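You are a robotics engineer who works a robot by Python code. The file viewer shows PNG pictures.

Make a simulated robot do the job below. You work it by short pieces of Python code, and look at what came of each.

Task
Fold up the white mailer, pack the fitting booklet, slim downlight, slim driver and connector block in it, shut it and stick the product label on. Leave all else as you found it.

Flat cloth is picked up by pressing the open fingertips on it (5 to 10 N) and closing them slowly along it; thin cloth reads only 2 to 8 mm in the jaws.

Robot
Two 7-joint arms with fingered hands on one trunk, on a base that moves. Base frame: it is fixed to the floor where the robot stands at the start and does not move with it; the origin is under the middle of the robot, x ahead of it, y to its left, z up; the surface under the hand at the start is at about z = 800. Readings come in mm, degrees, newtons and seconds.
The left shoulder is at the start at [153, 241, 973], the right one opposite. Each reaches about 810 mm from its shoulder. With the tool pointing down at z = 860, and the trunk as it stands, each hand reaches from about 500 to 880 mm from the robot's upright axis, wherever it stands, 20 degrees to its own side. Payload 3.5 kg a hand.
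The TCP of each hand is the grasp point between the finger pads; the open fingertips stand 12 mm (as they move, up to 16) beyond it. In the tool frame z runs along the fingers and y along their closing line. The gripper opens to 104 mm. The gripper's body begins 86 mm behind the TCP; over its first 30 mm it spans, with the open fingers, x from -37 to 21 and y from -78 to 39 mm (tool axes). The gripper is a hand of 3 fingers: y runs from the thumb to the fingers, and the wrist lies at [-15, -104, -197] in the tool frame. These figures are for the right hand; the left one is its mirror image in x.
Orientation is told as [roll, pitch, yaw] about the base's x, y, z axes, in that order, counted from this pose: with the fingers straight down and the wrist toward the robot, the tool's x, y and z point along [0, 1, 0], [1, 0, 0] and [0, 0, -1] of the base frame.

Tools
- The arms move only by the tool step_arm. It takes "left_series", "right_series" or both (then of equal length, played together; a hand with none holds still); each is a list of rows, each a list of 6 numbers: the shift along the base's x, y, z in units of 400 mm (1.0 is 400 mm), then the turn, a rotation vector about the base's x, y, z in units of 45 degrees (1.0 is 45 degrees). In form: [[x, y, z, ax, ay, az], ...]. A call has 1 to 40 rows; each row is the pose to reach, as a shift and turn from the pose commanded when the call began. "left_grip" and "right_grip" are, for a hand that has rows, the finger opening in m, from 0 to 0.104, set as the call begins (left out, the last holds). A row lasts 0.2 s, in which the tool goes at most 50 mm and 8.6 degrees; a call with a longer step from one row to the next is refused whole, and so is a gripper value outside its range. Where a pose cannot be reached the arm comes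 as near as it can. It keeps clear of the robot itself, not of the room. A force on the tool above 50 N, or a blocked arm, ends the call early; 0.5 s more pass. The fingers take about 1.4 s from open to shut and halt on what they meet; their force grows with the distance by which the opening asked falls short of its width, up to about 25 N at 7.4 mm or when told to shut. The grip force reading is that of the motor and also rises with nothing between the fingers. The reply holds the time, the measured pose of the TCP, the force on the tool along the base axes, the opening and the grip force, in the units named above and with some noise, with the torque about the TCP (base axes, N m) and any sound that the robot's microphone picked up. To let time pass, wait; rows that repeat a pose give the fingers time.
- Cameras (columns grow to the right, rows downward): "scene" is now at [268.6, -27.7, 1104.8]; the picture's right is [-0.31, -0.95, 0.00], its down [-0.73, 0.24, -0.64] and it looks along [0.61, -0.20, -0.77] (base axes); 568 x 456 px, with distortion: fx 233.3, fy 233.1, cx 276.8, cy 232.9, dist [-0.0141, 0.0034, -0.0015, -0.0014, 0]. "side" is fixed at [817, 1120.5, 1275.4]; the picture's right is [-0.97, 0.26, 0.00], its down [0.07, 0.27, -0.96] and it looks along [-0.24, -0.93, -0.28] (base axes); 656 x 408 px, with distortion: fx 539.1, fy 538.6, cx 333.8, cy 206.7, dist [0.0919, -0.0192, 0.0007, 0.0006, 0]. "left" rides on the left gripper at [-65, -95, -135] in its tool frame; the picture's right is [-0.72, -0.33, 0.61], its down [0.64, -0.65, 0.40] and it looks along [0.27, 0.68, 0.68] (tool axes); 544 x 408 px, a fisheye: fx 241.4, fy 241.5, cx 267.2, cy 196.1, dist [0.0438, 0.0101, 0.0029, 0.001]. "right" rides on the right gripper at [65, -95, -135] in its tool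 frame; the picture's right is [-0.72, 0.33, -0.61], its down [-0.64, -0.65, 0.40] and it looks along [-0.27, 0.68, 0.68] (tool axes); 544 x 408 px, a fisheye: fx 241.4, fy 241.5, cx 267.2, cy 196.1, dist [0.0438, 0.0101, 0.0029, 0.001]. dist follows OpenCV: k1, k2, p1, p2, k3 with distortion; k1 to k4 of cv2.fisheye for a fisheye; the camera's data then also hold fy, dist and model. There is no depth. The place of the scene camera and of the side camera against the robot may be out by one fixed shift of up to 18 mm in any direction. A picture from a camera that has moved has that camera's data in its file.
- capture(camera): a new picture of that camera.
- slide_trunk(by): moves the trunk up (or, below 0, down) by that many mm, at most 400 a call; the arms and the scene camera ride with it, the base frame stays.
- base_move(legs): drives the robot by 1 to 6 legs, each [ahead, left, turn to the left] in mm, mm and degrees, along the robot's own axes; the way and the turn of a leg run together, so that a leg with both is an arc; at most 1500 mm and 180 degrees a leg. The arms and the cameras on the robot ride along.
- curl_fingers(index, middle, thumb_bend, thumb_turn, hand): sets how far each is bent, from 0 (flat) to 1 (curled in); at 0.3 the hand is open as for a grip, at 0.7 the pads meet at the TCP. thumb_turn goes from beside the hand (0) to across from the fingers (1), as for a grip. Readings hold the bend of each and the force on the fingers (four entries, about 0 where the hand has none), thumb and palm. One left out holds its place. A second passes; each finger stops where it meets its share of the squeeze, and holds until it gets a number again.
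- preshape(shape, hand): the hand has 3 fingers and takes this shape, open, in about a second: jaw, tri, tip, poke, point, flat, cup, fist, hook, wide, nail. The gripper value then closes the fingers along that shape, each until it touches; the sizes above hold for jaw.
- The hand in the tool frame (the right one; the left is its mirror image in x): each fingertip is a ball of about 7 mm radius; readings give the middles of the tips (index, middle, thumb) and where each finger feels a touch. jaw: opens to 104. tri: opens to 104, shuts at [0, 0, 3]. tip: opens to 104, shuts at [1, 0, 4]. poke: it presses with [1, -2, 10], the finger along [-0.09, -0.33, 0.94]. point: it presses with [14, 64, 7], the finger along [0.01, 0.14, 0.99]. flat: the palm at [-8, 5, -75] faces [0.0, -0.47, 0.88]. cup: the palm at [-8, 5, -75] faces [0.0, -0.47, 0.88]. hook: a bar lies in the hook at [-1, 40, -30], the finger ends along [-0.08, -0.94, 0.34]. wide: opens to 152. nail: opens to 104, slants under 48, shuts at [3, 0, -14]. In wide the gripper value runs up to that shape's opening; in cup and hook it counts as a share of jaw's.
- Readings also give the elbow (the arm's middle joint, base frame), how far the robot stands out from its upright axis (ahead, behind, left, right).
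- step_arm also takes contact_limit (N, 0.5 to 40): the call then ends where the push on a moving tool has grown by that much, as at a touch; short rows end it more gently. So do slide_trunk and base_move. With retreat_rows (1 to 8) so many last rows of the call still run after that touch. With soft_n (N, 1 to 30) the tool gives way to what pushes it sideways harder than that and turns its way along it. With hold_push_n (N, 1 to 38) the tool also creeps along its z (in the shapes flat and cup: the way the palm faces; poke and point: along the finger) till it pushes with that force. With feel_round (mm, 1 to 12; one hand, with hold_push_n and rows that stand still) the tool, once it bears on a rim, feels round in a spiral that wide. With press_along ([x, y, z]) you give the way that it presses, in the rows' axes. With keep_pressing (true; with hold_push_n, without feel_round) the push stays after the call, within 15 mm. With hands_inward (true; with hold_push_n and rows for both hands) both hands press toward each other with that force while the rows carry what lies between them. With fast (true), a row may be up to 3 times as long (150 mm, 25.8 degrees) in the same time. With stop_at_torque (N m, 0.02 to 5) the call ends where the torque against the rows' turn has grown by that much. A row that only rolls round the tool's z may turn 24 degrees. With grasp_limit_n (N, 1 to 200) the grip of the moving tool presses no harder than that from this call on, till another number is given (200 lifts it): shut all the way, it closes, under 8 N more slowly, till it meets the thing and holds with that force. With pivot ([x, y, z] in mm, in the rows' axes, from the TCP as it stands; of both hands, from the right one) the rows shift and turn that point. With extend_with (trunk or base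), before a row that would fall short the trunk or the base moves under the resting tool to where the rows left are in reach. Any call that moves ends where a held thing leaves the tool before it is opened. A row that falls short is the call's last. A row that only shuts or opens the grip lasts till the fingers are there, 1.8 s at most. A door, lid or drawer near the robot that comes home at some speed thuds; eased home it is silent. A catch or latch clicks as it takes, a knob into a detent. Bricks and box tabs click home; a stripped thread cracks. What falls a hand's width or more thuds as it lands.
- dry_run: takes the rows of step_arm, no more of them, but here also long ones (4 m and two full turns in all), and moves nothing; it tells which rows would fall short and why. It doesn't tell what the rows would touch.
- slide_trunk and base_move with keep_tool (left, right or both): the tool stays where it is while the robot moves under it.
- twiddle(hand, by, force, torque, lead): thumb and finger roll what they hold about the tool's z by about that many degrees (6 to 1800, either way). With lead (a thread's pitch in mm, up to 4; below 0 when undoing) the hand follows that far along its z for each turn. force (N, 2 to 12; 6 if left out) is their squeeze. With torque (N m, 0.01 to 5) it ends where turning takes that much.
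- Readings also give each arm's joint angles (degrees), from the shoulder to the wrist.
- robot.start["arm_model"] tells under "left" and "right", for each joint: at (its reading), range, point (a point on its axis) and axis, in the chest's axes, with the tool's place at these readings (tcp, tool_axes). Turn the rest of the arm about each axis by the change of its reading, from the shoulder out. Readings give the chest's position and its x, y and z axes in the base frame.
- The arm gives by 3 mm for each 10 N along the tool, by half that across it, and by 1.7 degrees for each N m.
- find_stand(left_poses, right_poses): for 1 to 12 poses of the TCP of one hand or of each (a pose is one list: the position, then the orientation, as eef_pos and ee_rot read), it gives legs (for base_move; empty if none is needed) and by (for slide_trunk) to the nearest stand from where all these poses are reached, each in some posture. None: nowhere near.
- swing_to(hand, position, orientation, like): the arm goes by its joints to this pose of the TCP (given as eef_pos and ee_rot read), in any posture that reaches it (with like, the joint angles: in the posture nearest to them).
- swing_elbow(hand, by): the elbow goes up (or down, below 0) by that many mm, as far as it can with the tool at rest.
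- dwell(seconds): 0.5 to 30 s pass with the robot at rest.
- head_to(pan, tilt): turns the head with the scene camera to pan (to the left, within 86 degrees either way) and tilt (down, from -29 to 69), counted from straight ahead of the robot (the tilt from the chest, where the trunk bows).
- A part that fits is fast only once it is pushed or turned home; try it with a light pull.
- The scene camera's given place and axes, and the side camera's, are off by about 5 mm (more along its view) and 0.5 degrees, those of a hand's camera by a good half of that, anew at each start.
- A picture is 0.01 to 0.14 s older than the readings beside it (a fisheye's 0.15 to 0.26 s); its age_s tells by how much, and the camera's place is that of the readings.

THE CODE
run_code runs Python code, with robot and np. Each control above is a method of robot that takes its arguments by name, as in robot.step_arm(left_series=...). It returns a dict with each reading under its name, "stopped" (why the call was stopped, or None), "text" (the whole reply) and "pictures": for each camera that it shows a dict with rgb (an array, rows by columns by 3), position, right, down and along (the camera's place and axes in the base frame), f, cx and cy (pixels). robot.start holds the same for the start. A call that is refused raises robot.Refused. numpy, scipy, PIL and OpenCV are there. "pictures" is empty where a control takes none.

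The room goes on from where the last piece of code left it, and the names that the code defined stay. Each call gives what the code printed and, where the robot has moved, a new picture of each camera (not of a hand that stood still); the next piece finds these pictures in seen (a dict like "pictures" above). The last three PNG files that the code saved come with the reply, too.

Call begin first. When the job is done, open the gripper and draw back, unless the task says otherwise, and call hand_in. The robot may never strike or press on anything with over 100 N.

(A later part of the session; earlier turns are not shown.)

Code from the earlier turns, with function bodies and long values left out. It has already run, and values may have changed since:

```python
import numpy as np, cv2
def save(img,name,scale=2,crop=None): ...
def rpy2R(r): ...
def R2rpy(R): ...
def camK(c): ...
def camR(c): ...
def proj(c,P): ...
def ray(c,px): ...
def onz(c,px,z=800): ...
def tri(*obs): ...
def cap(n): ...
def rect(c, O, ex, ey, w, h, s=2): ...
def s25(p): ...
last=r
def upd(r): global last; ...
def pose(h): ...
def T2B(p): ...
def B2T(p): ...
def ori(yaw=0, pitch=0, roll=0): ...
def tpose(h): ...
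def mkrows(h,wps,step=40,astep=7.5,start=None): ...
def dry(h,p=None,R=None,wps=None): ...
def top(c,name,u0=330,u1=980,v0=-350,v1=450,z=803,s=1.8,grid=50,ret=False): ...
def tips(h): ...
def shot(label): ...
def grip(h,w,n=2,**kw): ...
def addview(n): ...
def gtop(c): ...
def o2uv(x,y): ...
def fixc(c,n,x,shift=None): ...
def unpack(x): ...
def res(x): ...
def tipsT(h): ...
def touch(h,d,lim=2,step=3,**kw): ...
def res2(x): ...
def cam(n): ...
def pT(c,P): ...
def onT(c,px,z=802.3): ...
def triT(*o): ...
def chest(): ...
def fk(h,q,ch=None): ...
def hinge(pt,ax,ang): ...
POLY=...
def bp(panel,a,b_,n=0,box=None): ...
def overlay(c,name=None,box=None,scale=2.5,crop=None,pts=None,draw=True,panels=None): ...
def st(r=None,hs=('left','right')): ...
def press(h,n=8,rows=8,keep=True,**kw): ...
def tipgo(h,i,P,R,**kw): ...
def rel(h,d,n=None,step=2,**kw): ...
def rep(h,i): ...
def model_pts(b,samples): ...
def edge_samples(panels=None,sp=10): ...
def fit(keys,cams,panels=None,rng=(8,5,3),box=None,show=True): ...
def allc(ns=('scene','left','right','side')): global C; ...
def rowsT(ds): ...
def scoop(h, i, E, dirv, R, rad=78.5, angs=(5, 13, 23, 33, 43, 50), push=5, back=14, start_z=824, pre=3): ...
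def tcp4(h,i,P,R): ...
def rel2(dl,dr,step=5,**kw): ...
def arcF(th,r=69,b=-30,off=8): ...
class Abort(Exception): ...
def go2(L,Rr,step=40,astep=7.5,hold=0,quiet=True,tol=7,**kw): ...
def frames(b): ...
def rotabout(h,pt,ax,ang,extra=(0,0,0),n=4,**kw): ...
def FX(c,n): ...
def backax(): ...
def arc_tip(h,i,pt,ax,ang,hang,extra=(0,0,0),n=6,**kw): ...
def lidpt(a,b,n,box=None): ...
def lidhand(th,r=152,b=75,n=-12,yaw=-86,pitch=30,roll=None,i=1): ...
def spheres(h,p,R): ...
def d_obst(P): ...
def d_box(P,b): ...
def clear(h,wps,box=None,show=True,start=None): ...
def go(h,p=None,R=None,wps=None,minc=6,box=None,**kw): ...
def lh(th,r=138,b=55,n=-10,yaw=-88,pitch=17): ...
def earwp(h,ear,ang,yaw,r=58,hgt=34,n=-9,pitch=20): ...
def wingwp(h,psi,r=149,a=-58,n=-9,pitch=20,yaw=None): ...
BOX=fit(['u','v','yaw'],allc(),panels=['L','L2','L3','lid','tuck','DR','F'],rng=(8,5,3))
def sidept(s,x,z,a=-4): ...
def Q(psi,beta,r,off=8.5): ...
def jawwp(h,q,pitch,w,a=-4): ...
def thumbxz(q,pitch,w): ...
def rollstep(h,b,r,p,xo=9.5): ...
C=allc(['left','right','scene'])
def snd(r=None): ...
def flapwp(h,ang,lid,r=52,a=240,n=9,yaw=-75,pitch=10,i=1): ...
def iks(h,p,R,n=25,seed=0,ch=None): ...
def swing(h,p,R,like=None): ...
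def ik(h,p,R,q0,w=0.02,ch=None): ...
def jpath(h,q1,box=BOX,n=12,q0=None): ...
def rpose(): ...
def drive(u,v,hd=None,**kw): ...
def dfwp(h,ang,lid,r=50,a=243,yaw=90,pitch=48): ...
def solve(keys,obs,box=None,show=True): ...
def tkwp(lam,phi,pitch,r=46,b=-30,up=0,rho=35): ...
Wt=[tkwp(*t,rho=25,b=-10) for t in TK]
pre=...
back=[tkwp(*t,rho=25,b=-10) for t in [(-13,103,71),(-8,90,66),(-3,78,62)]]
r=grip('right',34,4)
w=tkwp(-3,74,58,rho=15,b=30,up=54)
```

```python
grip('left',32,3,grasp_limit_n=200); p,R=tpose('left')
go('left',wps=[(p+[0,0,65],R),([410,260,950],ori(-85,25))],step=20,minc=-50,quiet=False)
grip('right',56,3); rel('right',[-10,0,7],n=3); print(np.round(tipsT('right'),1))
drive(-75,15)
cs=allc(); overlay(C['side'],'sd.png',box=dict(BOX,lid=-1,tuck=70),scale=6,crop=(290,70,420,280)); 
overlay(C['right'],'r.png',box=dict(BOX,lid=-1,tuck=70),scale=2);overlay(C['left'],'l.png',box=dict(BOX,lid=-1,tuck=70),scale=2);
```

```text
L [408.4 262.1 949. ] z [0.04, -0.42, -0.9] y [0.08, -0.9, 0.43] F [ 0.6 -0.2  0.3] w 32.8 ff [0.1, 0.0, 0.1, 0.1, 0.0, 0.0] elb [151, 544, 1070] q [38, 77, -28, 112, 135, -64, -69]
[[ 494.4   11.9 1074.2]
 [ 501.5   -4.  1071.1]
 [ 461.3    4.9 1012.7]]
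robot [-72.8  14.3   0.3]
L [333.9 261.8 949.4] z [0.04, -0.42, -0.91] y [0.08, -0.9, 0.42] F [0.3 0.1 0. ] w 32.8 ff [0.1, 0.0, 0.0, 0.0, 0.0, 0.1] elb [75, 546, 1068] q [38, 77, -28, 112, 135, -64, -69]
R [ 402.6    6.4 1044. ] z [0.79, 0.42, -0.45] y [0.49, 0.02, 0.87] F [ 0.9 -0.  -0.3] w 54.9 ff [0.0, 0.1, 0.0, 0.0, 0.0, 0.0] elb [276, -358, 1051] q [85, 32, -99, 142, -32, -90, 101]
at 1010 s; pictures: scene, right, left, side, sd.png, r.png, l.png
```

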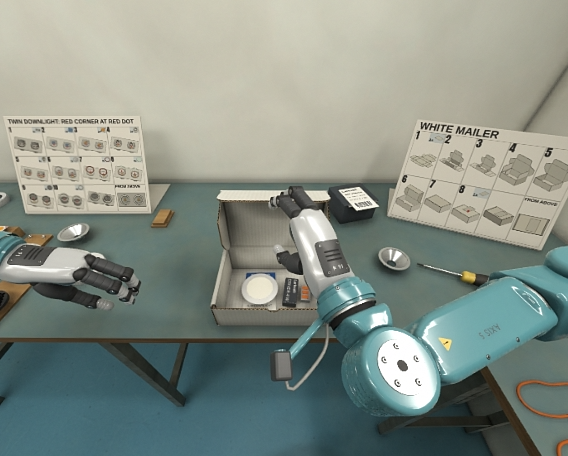

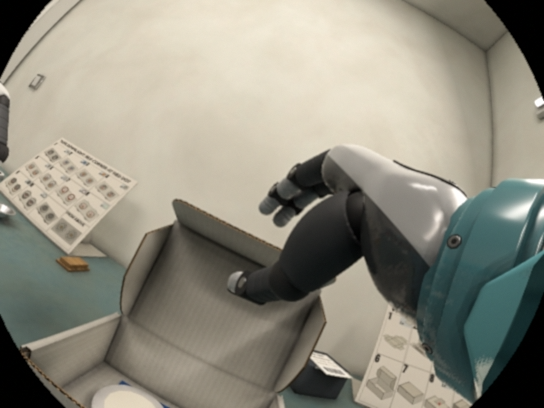

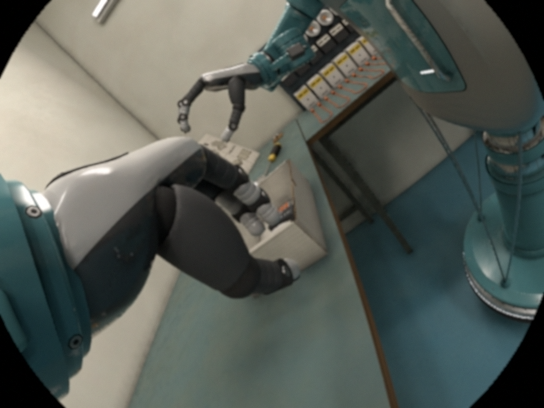

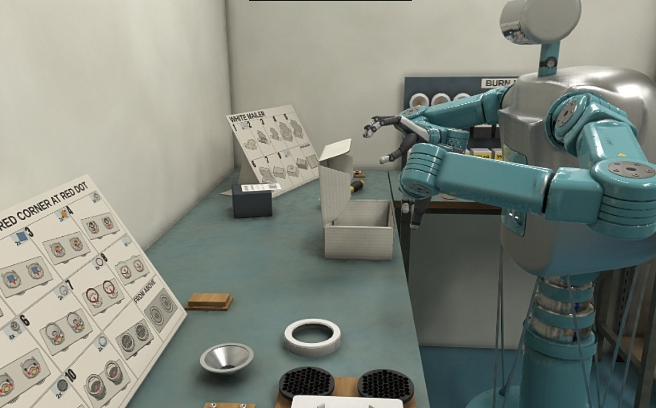

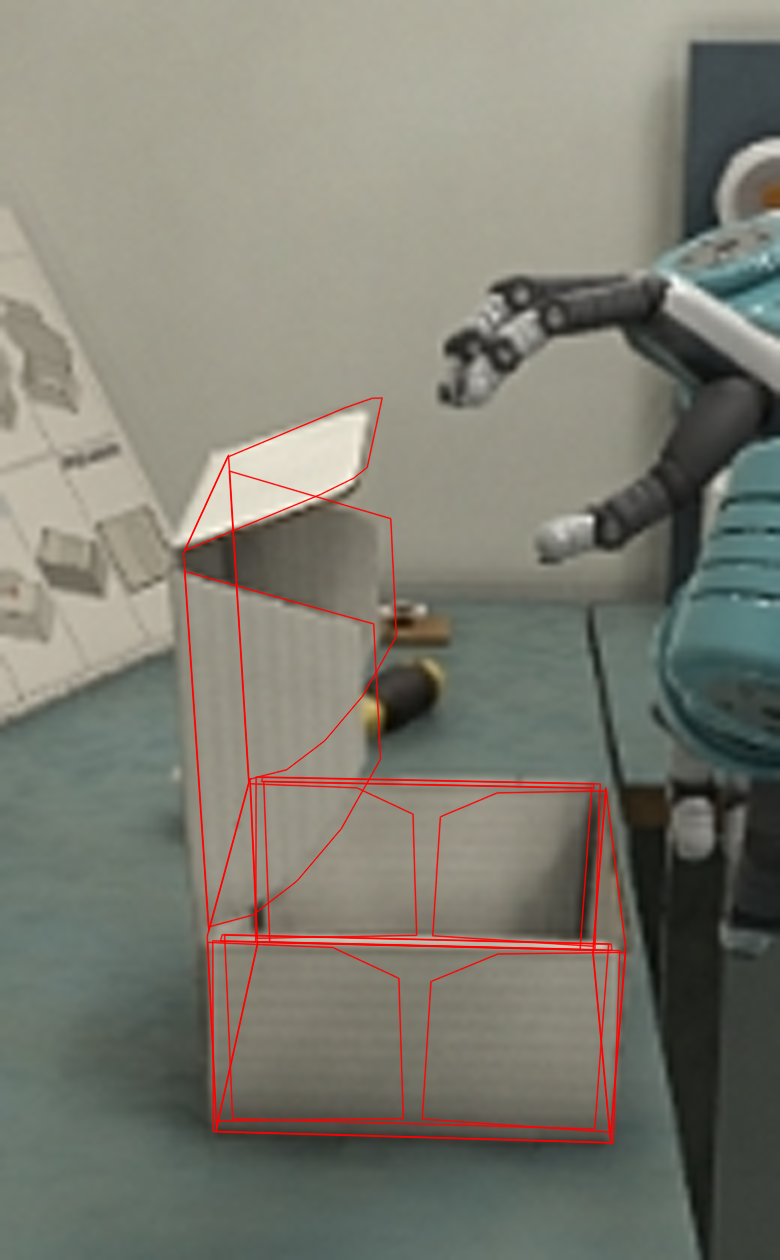

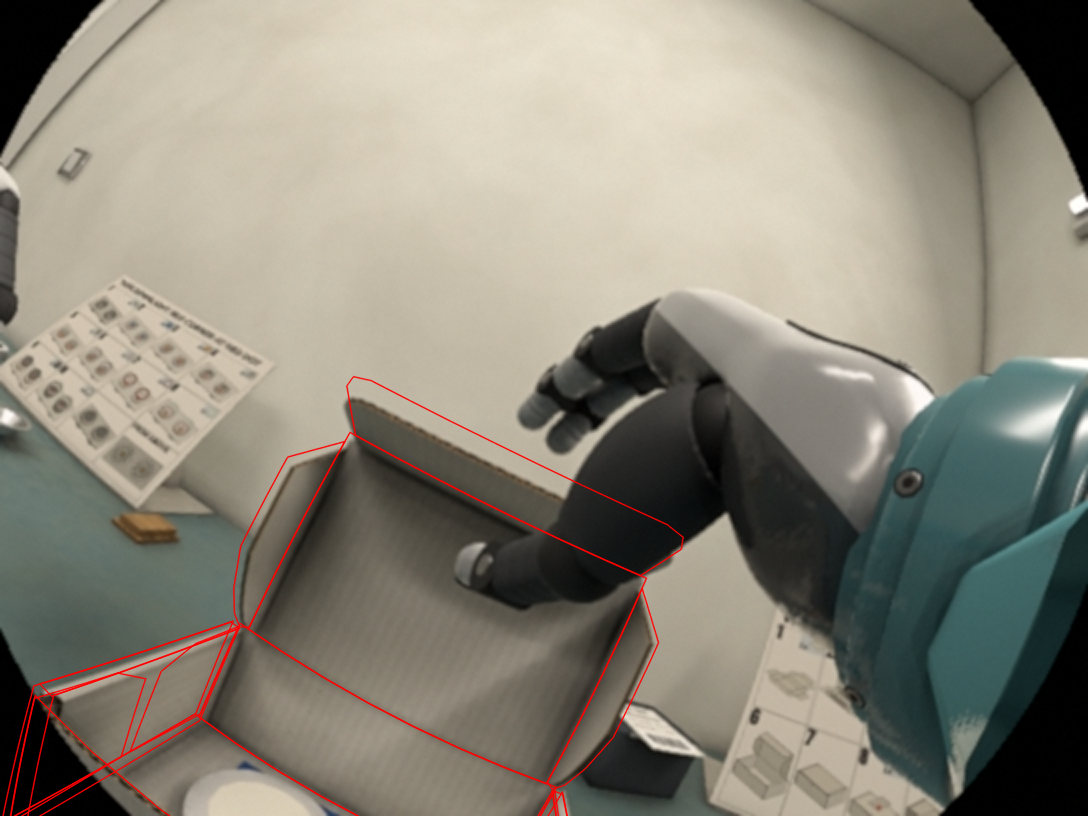

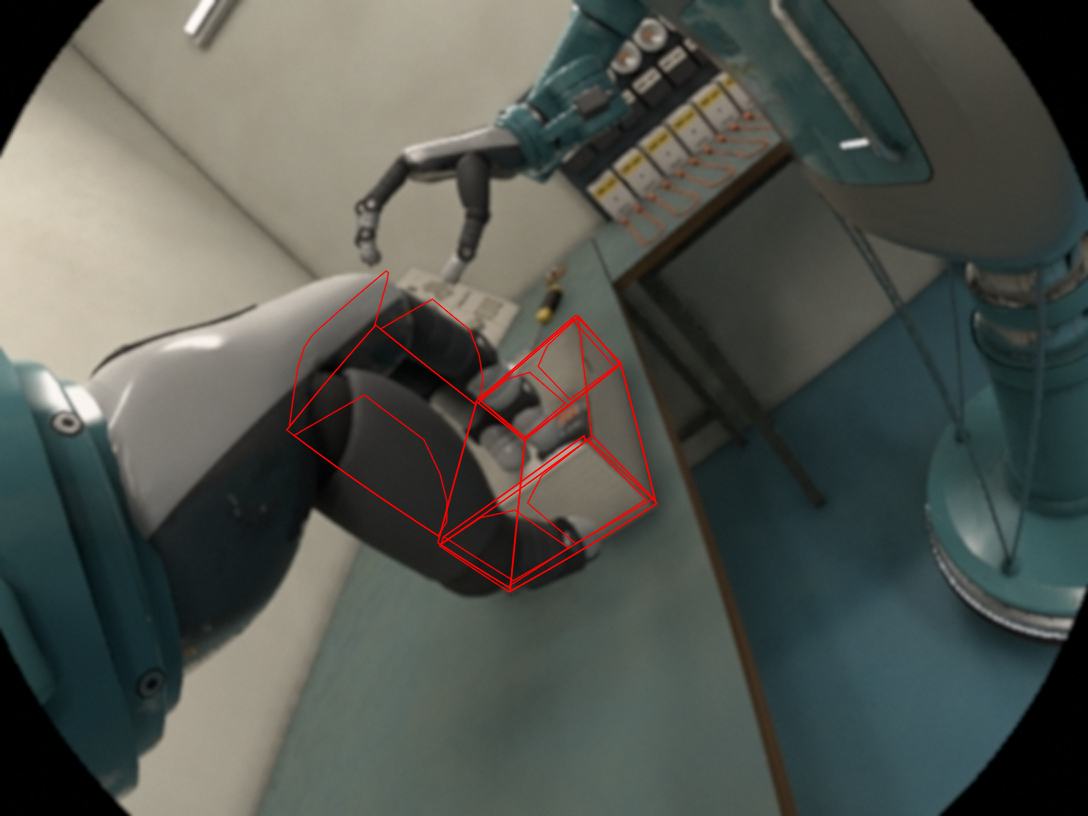

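```python
BOX.update(lid=-2.3,tuck=73.5,u=439.2)
POLY['tuck']=[(306,-103),(361,-103),(372,-97),(377.5,-85),(377.5,85),(372,97),(361,103),(306,103)]
from scipy.optimize import brentq
def clwp(lam,phi,w=48,r=42,b=25,pmin=-12,gap=8.8,verbose=False):
    B=dict(BOX,lid=lam,tuck=phi); Th=bp('tuck',306+r,b,-8.5,B); th=np.array([0,-(w/2+7),3.2]); fi=np.array([0,w/2+7,4.])
    L0=bp('lid',280,b,0,B); n=bp('lid',280,b,-1,B)-L0
    def f(p):
        R=ori(BOX['yaw'],p); return (Th+R@(fi-th)-L0)@n-gap
    p=pmin if f(pmin)>0 else brentq(f,pmin,70)
    R=ori(BOX['yaw'],p); tip=bp('tuck',377.5,b,-1.2,B); Fw=bp('F',-155.5,b,1.2,B)
    if verbose: print((lam,phi),'pitch %.0f'%p,'fgap %.0f'%f(p),'TCP',np.round(Th-R@th),'tip inside %.1f above %.1f'%(tip[0]-Fw[0],tip[2]-Fw[2]),'thumb above wall %.0f'%(Th[2]-Fw[2]))
    return (Th-R@th,R)
CL=[(-2.3,60,-4),(-2,76,-5),(2,84,-6),(12,87,-9),(25,90,-12),(35,94,-12),(45,99,-12),(52,104,-12),(57,108,-12),(61,109,-12),(65,108,-12),(69,106,-12)]
Wc=[clwp(l,p,pmin=pm,verbose=True) for l,p,pm in CL]
go('right',wps=[([400,0,1090],ori(0,35))],step=20,box=BOX,quiet=False)
drive(-50,30,-15)
upd(robot.head_to(pan=15,tilt=40))
pre=[(np.array([440,30,1115.]),ori(0,10)),(Wc[0][0]+[0,0,45],Wc[0][1])]
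print(dry('right',wps=pre+Wc)['text'][:200])
Rs=ori(BOX['yaw']-92,48); Ps=bp('base',77+3+16,62,47)
print(np.round(Ps),dry('left',wps=[([480,290,930],ori(-88,40)),(Ps+[12,110,15],Rs),(Ps+[10,0,0],Rs),(Ps,Rs)])['text'][:200])
```

```text
(-2.3, 60) pitch -4 fgap 21 TCP [ 534.   39. 1062.] tip inside 114.2 above 191.7 thumb above wall 181
(-2, 76) pitch -5 fgap 14 TCP [ 526.   39. 1052.] tip inside 104.0 above 173.8 thumb above wall 171
(2, 84) pitch -6 fgap 12 TCP [ 512.   39. 1043.] tip inside 90.1 above 159.7 thumb above wall 164
(12, 87) pitch -9 fgap 8 TCP [ 484.   40. 1030.] tip inside 63.8 above 141.5 thumb above wall 152
Traceback (most recent call last):
  File "code159", line 14, in <module>
    Wc=[clwp(l,p,pmin=pm,verbose=True) for l,p,pm in CL]
        ~~~~^^^^^^^^^^^^^^^^^^^^^^^^^^
  File "code159", line 9, in clwp
    p=pmin if f(pmin)>0 else brentq(f,pmin,70)
                             ~~~~~~^^^^^^^^^^^
ValueError: f(a) and f(b) must have different signs
at 1010 s; pictures: none, as the robot has not moved
```

```python
def clwp(lam,phi,w=48,r=42,b=25,pmin=-12,gap=8.8,verbose=False):
    B=dict(BOX,lid=lam,tuck=phi); Th=bp('tuck',306+r,b,-8.5,B); th=np.array([0,-(w/2+7),3.2]); fi=np.array([0,w/2+7,4.])
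    L0=bp('lid',280,b,0,B); n=bp('lid',280,b,-1,B)-L0
    def f(p):
        R=ori(BOX['yaw'],p); return (Th+R@(fi-th)-L0)@n-gap
    p=pmin if f(pmin)>0 else brentq(f,pmin,lam)
    R=ori(BOX['yaw'],p); tip=bp('tuck',377.5,b,-1.2,B); Fw=bp('F',-155.5,b,1.2,B)
    if verbose: print((lam,phi),'pitch %.0f'%p,'fgap %.0f'%f(p),'TCP',np.round(Th-R@th),'tip inside %.1f above %.1f'%(tip[0]-Fw[0],tip[2]-Fw[2]),'thumb above wall %.0f'%(Th[2]-Fw[2]))
    return (Th-R@th,R)
Wc=[clwp(l,p,pmin=pm,verbose=True) for l,p,pm in CL]
go('right',wps=[([400,0,1090],ori(0,35))],step=20,box=BOX,quiet=False)
drive(-50,30,-15)
upd(robot.head_to(pan=15,tilt=40))
pre=[(np.array([440,30,1115.]),ori(0,10)),(Wc[0][0]+[0,0,45],Wc[0][1])]
print(dry('right',wps=pre+Wc)['text'][:200])
Rs=ori(BOX['yaw']-92,48); Ps=bp('base',77+3+16,62,47)
print(np.round(Ps),dry('left',wps=[([480,290,930],ori(-88,40)),(Ps+[12,110,15],Rs),(Ps+[10,0,0],Rs),(Ps,Rs)])['text'][:200])
```

```text
(-2.3, 60) pitch -4 fgap 21 TCP [ 534.   39. 1062.] tip inside 114.2 above 191.7 thumb above wall 181
(-2, 76) pitch -5 fgap 14 TCP [ 526.   39. 1052.] tip inside 104.0 above 173.8 thumb above wall 171
(2, 84) pitch -6 fgap 12 TCP [ 512.   39. 1043.] tip inside 90.1 above 159.7 thumb above wall 164
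(12, 87) pitch -9 fgap 8 TCP [ 484.   40. 1030.] tip inside 63.8 above 141.5 thumb above wall 152
(25, 90) pitch -12 fgap -0 TCP [ 452.   40. 1007.] tip inside 36.0 above 112.8 thumb above wall 131
(35, 94) pitch -1 fgap -0 TCP [432.  40. 991.] tip inside 21.2 above 85.5 thumb above wall 109
(45, 99) pitch 10 fgap -0 TCP [416.  40. 972.] tip inside 13.2 above 56.0 thumb above wall 84
(52, 104) pitch 17 fgap -0 TCP [409.  40. 956.] tip inside 13.0 above 34.6 thumb above wall 64
(57, 108) pitch 21 fgap 0 TCP [405.  40. 944.] tip inside 15.3 above 19.9 thumb above wall 50
(61, 109) pitch 25 fgap -0 TCP [402.  40. 936.] tip inside 15.6 above 9.5 thumb above wall 40
(65, 108) pitch 29 fgap 0 TCP [398.  40. 928.] tip inside 14.1 above -0.3 thumb above wall 30
(69, 106) pitch 33 fgap 0 TCP [393.  40. 920.] tip inside 12.1 above -10.2 thumb above wall 20
R [ 400.    -0.2 1090.5] z [0.58, 0.0, -0.82] y [0.82, 0.0, 0.58] F [-0.2 -0.4  0.3] w 54.8 ff [0.0, 0.1, 0.1, 0.1, 0.0, 0.0] elb [306, -275, 1204] q [115, 15, -87, 133, 36, -115, 103]
robot [-48.5  34.4 -15.7]
L [408.6 159.3 949.5] z [-0.08, -0.42, -0.91] y [-0.17, -0.89, 0.42] F [0.3 0.3 0.5] w 32.8 ff [0.0, 0.0, 0.0, 0.1, 0.1, 0.0] elb [236, 501, 1069] q [38, 77, -28, 112, 135, -64, -69]
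R [ 399.6 -111.  1091.3] z [0.55, -0.15, -0.82] y [0.79, -0.22, 0.58] F [-0.6  0.1  0.5] w 54.8 ff [0.1, 0.0, 0.0, 0.0, 0.1, 0.0] elb [236, -353, 1200] q [114, 15, -87, 133, 36, -115, 103]
every row is in reach
right fingertips at the last pose, as now bent (base frame): [[419.0, -87.0, 935.0], [413.0, -103.0, 935.0], [360.0, -73.0, 896.0]]
[536.  76. 848.] every row is in reach
left fingertips at the last pose, as now bent (base frame): [[521.0, -107.0, 863.0], [536.0, -113.0, 864.0], [538.0, -79.0, 828.0]]
at 1015 s; pictures: scene, right, left, side
```

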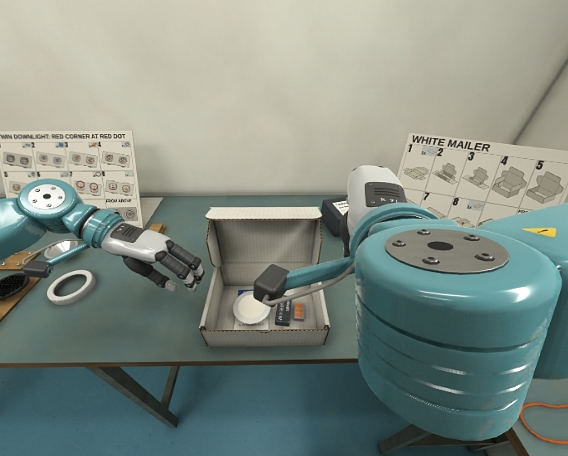

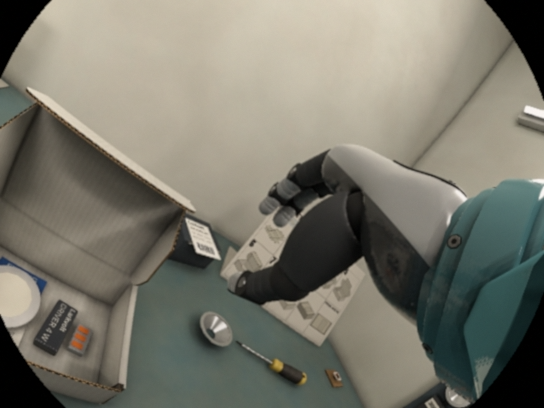

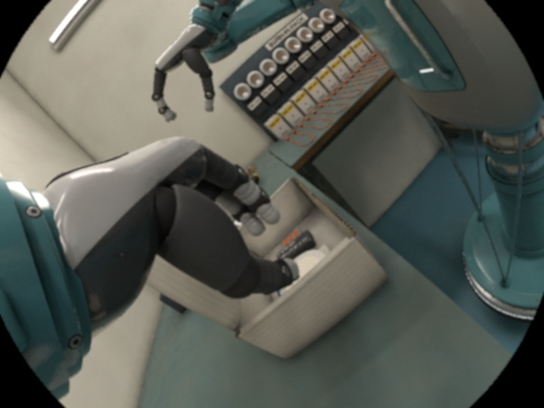

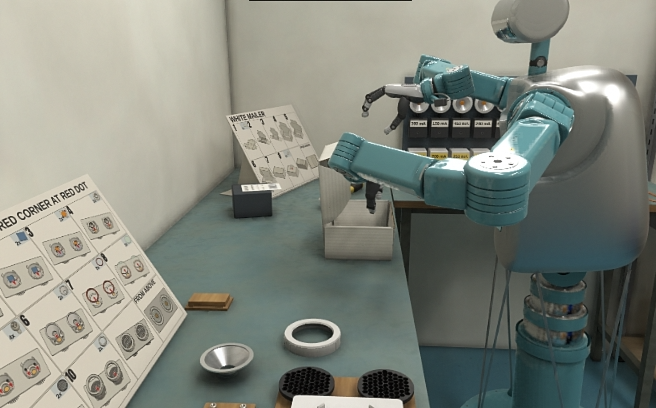

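```python
CL=[(-2.3,60,-4),(-2,76,-5),(2,84,-6),(12,87,-9),(25,90,-12),(35,93,-12),(45,97,-12),(52,101,-12),(57,104,-12),(61,105,-12),(65,105,-12),(69,104,-12),(72,102,-12)]
Wc=[clwp(l,p,pmin=pm,r=39,verbose=True) for l,p,pm in CL]
Ps=np.array([541,76,846.])
go('left',wps=[([420,240,950],ori(-92,30)),([530,250,900],Rs),(Ps+[8,100,8],Rs),(Ps+[8,0,0],Rs)],step=18,box=BOX,grip=8,quiet=False,minc=4)
go('left',wps=[(Ps,Rs)],step=2,minc=-50,quiet=False); print(np.round(tipsT('left'),1))
pre=[(np.array([420,-40,1115.]),ori(0,20)),(np.array([470,35,1120.]),ori(0,5)),(Wc[0][0]+[0,0,40],Wc[0][1])]
go('right',wps=pre+Wc[:1],step=18,box=BOX,grip=48,quiet=False); print(np.round(tipsT('right'),1))
cs=allc(); overlay(C['side'],'sd.png',box=BOX,scale=6,crop=(290,70,420,280)); 
overlay(C['right'],'r.png',box=BOX,scale=2);overlay(C['left'],'l.png',box=BOX,scale=2);
```

```text
(-2.3, 60) pitch -4 fgap 24 TCP [ 536.   39. 1060.] tip inside 114.2 above 191.7 thumb above wall 179
(-2, 76) pitch -5 fgap 17 TCP [ 529.   39. 1051.] tip inside 104.0 above 173.8 thumb above wall 170
(2, 84) pitch -6 fgap 15 TCP [ 515.   39. 1043.] tip inside 90.1 above 159.7 thumb above wall 163
(12, 87) pitch -9 fgap 11 TCP [ 487.   40. 1031.] tip inside 63.8 above 141.5 thumb above wall 152
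(25, 90) pitch -12 fgap 3 TCP [ 454.   40. 1008.] tip inside 36.0 above 112.8 thumb above wall 132
(35, 93) pitch -6 fgap -0 TCP [434.  40. 991.] tip inside 20.5 above 86.5 thumb above wall 111
(45, 97) pitch 5 fgap -0 TCP [418.  40. 973.] tip inside 11.3 above 57.6 thumb above wall 87
(52, 101) pitch 12 fgap 0 TCP [409.  40. 958.] tip inside 9.8 above 36.4 thumb above wall 68
(57, 104) pitch 17 fgap -0 TCP [405.  40. 946.] tip inside 10.7 above 21.7 thumb above wall 55
(61, 105) pitch 21 fgap 0 TCP [401.  40. 938.] tip inside 10.8 above 10.8 thumb above wall 44
(65, 105) pitch 25 fgap -0 TCP [397.  40. 930.] tip inside 10.4 above 0.4 thumb above wall 34
(69, 104) pitch 29 fgap -0 TCP [394.  40. 921.] tip inside 9.6 above -9.8 thumb above wall 23
(72, 102) pitch 32 fgap -0 TCP [390.  41. 915.] tip inside 7.9 above -17.2 thumb above wall 16
L [549.4  75.  844.6] z [-0.04, -0.74, -0.67] y [-0.03, -0.67, 0.74] F [0.4 0.2 1. ] w 7.5 ff [0.0, 0.0, 0.1, 0.1, 0.0, 0.0] elb [310, 361, 950] q [48, 38, -34, 60, 136, -73, -95]
L [539.3  76.6 849.2] z [-0.04, -0.74, -0.67] y [-0.03, -0.67, 0.75] F [-0.  -0.5 -0.4] w 7.5 ff [0.0, 0.0, 0.0, 0.0, 0.0, 0.4] elb [302, 369, 950] q [46, 40, -33, 64, 136, -72, -94]
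[[532.2  66.9 854.2]
 [550.4  65.  854.8]
 [539.7  82.2 838. ]]
R [ 537.1   38.8 1058. ] z [-0.07, -0.0, -1.0] y [1.0, -0.01, -0.07] F [0.4 0.2 0.6] w 48.4 ff [0.1, 0.0, 0.0, 0.0, 0.1, 0.0] elb [257, -172, 1210] q [117, -19, -85, 48, 75, -80, 53]
[[ 567.8   43.8 1051.9]
 [ 567.5   27.6 1051.8]
 [ 504.8   39.5 1057.7]]
at 1025 s; pictures: scene, right, left, side, sd.png, r.png, l.png
```

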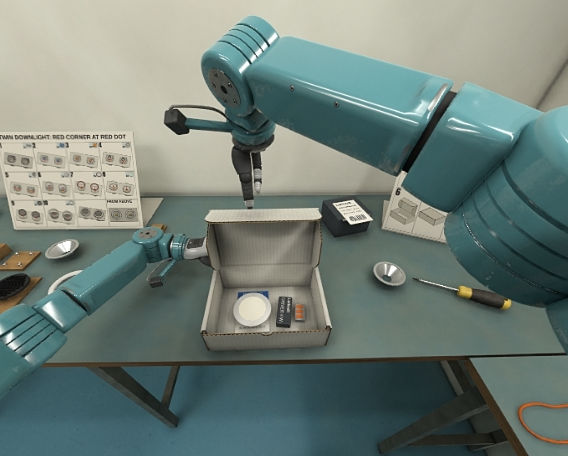

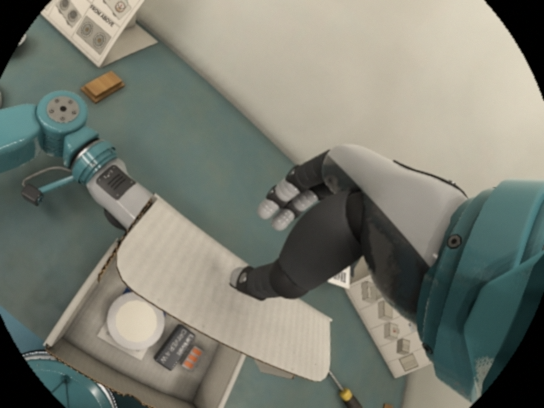

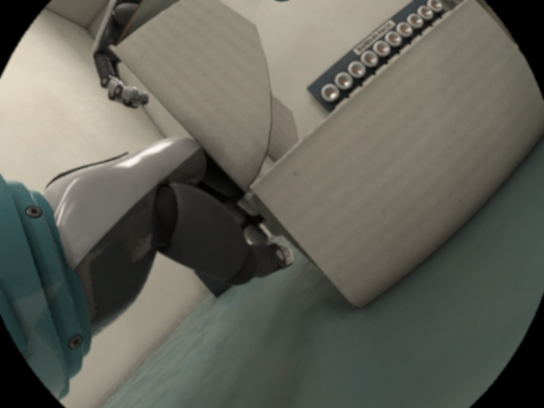

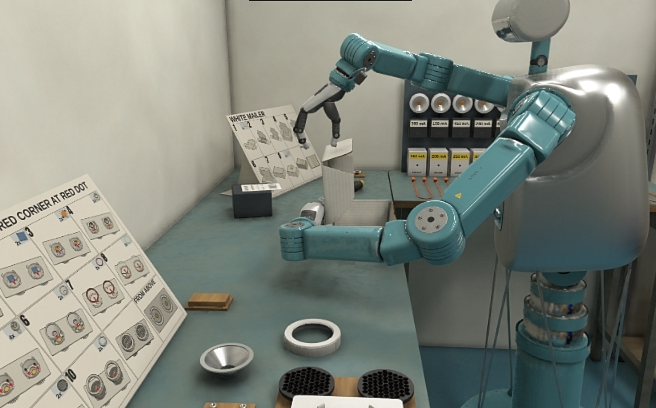

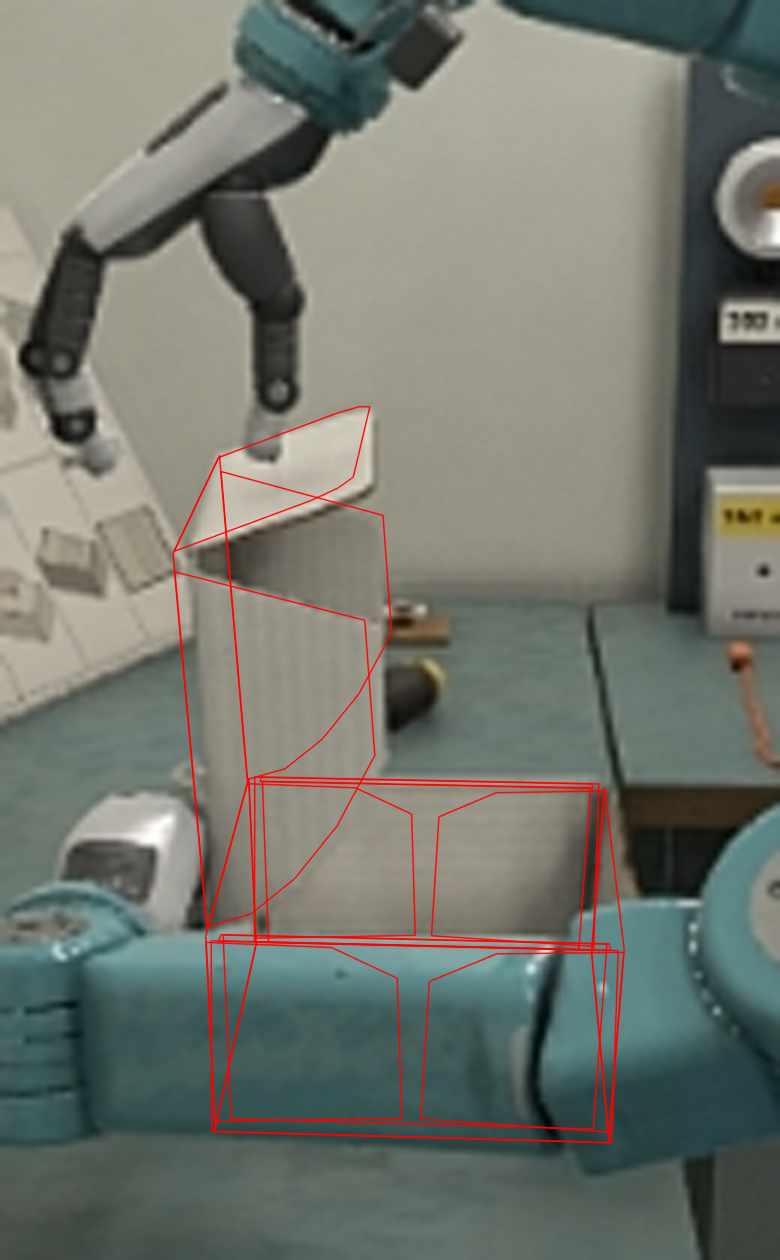

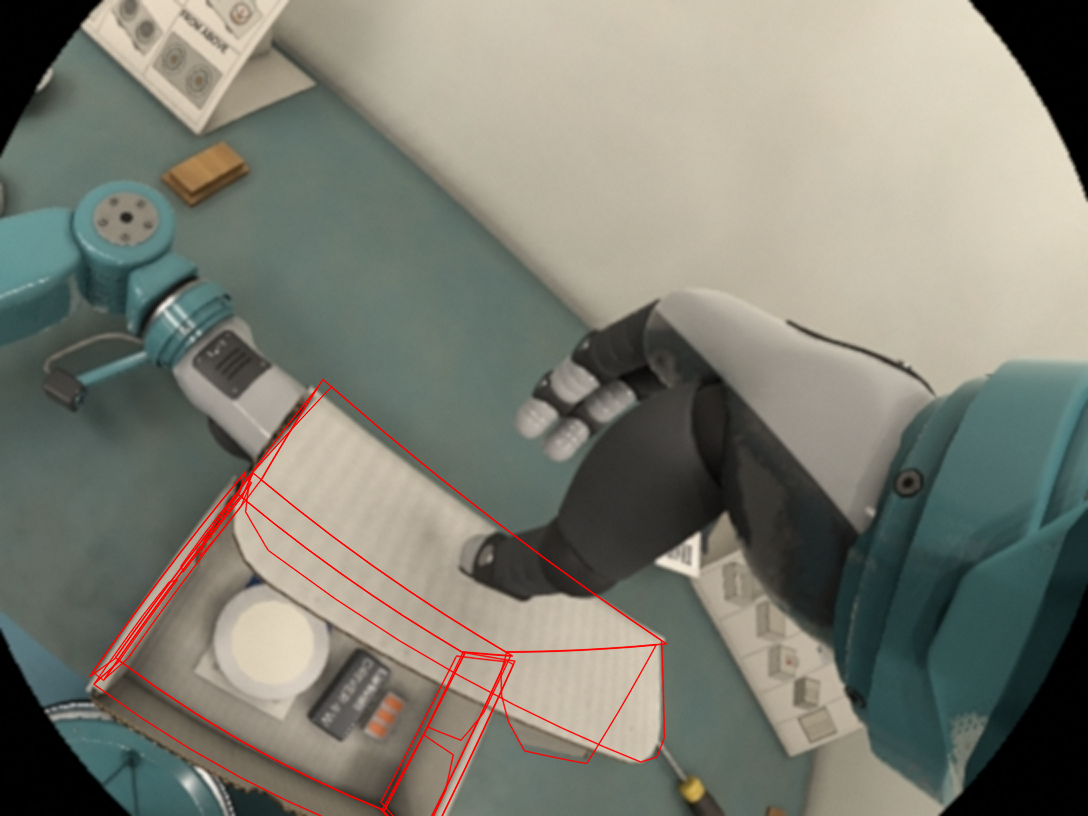

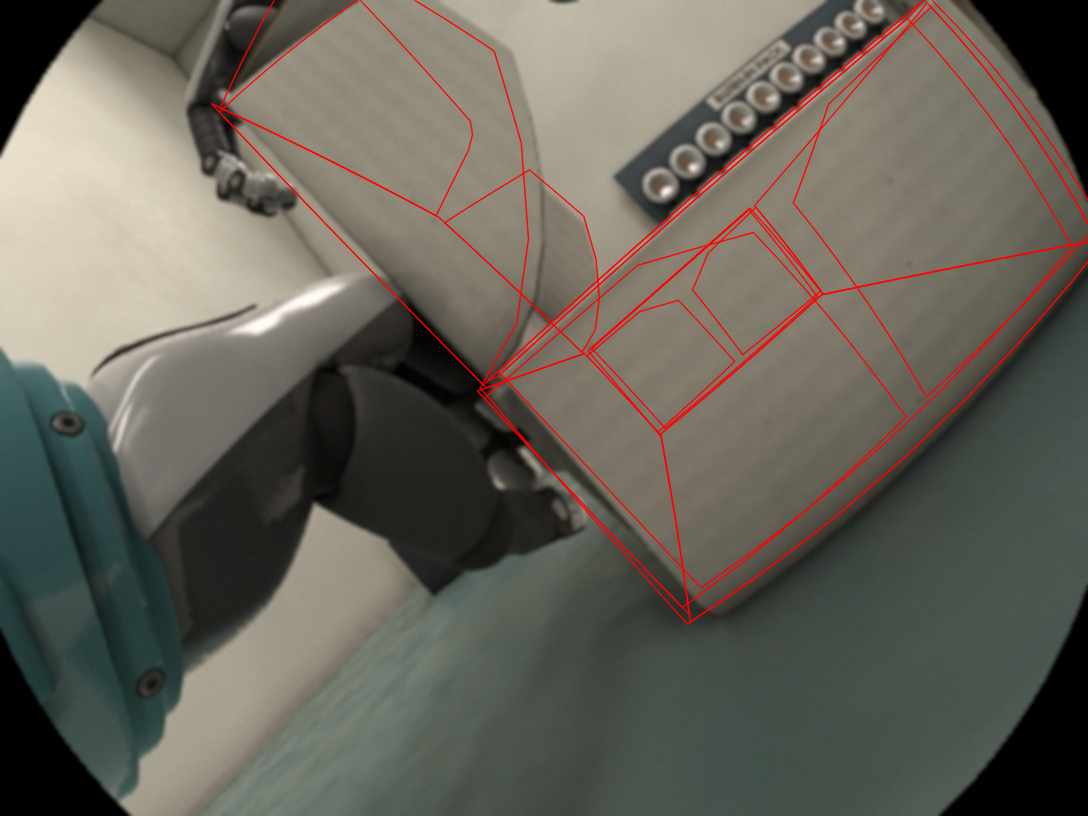

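```python
Rs=ori(-100,48)
go('left',wps=[([541,76,846],ori(-96,48)),([538,76,846],Rs)],step=2,astep=2,minc=-50,quiet=False); print(np.round(tipsT('left'),1))
cs=allc(); b=fit(['u','v','yaw'],cs,box=dict(BOX,lid=-0.5),rng=(5,3,2),panels=['base','F','L','R'])
overlay(C['scene'],'s.png',box=b,scale=5,crop=(180,190,360,370)); top(C['scene'],'t.png',330,560,-130,170,z=801,s=3.5,grid=10)
overlay(C['left'],'l.png',box=b,scale=2);
```

```text
L [539.   75.1 844.4] z [-0.13, -0.74, -0.66] y [-0.12, -0.65, 0.75] F [ 0.5 -1.1  0.9] w 7.5 ff [0.0, 0.0, 0.1, 0.0, 0.0, 0.0] elb [327, 342, 962] q [53, 35, -37, 51, 135, -83, -99]
[[530.8  66.4 849.4]
 [548.5  62.2 850.1]
 [540.1  80.6 833.2]]
{'u': 431.4, 'v': 15.2, 'yaw': 1.1} n [24, 4, 8, 8] med 0.86
at 1027 s; pictures: scene, left, side, s.png, t.png, l.png
```

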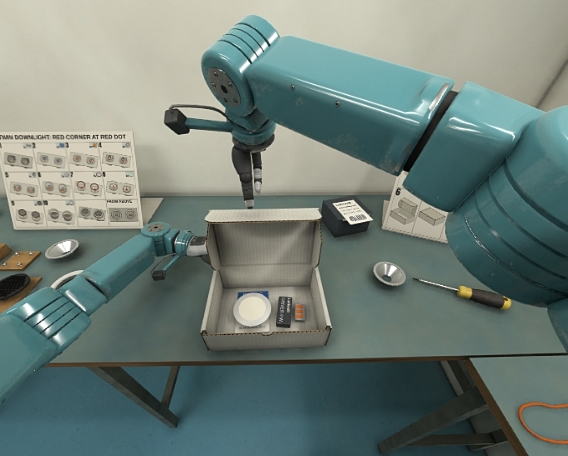

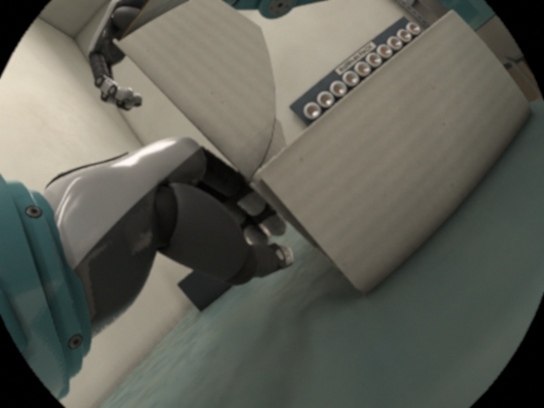

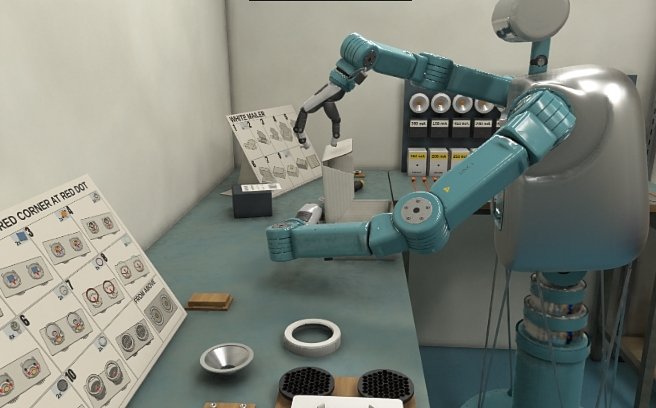

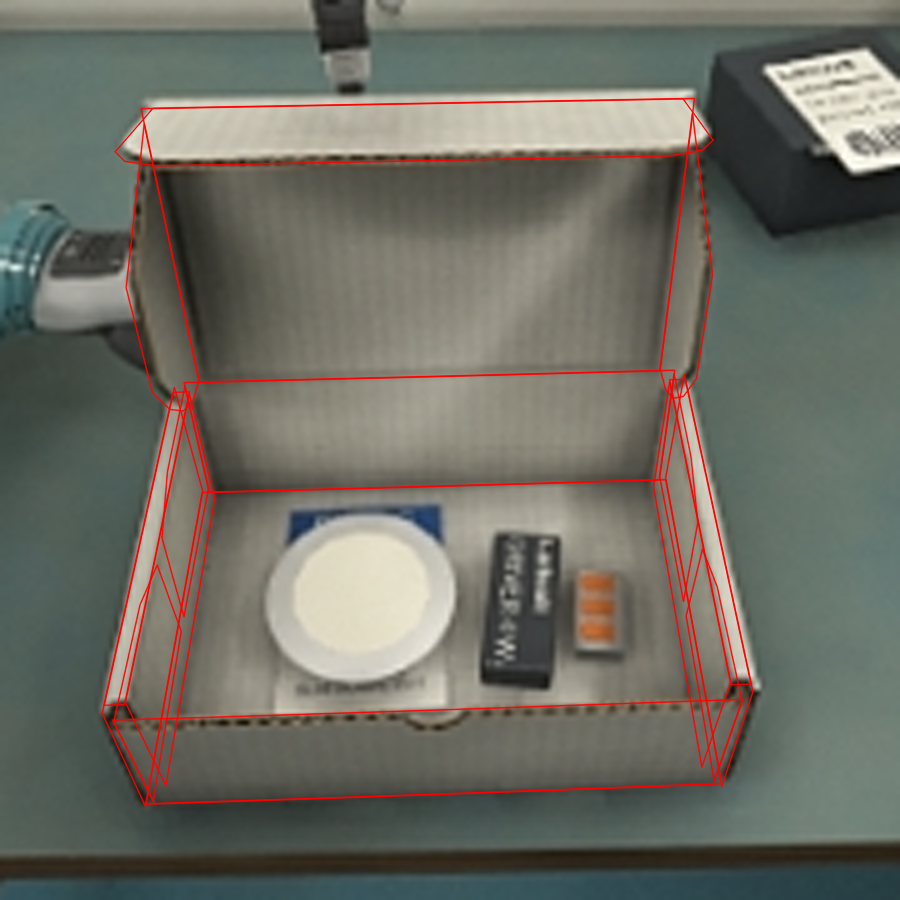

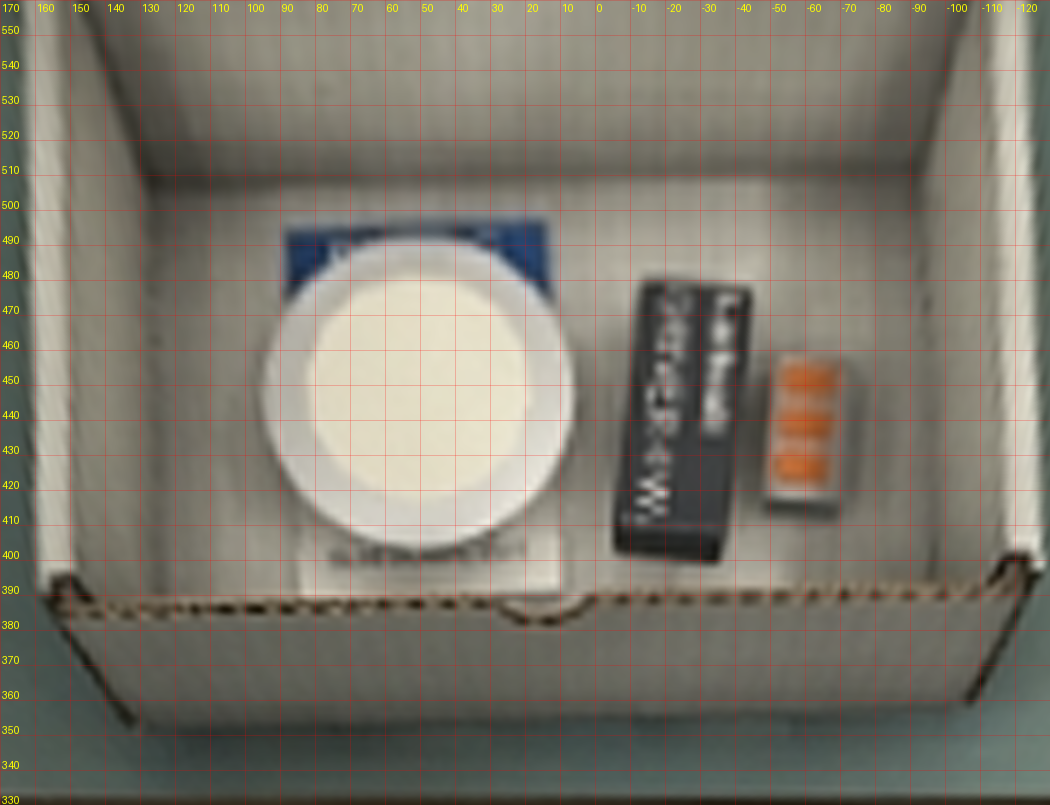

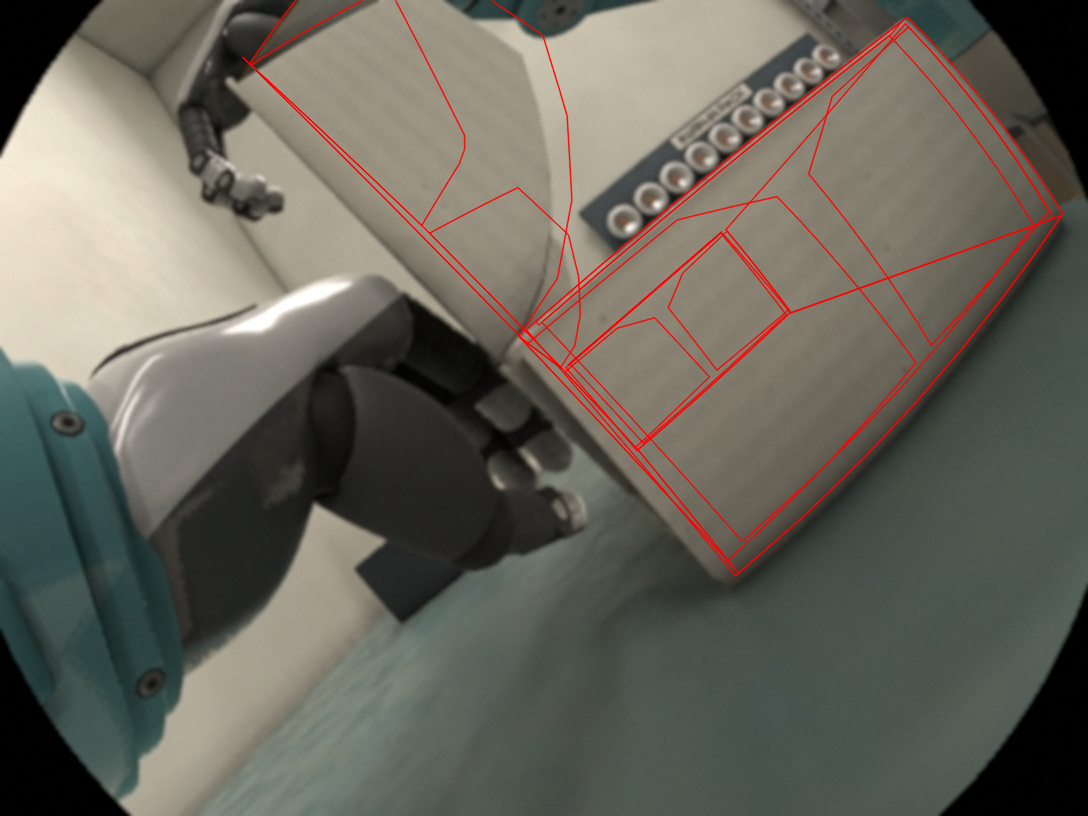

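```python
import inspect
print(BOX)
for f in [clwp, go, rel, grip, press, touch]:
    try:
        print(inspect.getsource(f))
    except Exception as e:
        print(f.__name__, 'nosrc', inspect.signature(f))
print(tpose('left')[0], tpose('right')[0])
BOX.update(u=434.5,v=15.3,yaw=1.2,lid=-0.5)
allc(['scene','side','left','right'])
overlay(C['side'],'o_side',BOX,scale=6,crop=(290,70,420,280))
overlay(C['scene'],'o_scene',BOX,scale=2)
```

```text
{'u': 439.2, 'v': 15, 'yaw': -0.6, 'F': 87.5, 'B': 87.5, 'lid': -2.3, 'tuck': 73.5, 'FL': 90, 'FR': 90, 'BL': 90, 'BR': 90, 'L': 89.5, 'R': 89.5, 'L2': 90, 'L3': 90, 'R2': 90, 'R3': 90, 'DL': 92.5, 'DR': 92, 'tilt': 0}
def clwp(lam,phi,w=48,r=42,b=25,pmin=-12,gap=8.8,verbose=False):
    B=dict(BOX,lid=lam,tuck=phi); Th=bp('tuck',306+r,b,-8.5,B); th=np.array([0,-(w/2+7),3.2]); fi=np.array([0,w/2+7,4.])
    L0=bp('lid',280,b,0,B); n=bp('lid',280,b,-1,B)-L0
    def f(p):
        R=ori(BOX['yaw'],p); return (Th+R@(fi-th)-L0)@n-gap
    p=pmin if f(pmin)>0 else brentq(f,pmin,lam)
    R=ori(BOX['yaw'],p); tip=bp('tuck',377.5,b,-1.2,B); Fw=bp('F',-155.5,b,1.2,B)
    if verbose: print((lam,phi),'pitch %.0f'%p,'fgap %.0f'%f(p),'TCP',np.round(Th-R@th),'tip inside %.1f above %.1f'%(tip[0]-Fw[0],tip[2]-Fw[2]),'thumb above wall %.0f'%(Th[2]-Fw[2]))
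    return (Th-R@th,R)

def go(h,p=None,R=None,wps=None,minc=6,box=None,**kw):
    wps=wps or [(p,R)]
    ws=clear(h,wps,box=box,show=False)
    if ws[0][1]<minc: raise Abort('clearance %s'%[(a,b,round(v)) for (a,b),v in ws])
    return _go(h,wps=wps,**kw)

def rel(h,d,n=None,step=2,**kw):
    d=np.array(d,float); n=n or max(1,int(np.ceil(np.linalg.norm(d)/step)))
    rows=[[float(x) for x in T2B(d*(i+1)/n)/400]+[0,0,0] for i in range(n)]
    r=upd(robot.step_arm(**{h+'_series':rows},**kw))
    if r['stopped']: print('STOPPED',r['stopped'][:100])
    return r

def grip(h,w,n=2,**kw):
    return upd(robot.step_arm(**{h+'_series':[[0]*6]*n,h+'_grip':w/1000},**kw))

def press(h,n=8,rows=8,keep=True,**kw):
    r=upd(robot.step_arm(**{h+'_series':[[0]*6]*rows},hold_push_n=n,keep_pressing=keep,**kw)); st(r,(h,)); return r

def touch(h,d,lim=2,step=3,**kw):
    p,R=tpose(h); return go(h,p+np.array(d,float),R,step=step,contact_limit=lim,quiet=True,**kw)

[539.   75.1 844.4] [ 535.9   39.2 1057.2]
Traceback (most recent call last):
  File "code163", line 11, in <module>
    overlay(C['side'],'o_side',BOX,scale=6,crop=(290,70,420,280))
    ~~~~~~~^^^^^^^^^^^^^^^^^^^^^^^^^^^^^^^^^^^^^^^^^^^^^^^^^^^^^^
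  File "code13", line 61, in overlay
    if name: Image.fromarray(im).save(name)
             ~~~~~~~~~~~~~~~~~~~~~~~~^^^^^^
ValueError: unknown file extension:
at 1027 s; pictures: none, as the robot has not moved
```

```python
overlay(C['side'],'o_side.png',BOX,scale=6,crop=(290,70,420,280))
overlay(C['scene'],'o_scene.png',BOX,scale=2)
overlay(C['left'],'o_left.png',BOX,scale=2)
```

```text
at 1027 s; pictures: o_side.png, o_scene.png, o_left.png
```

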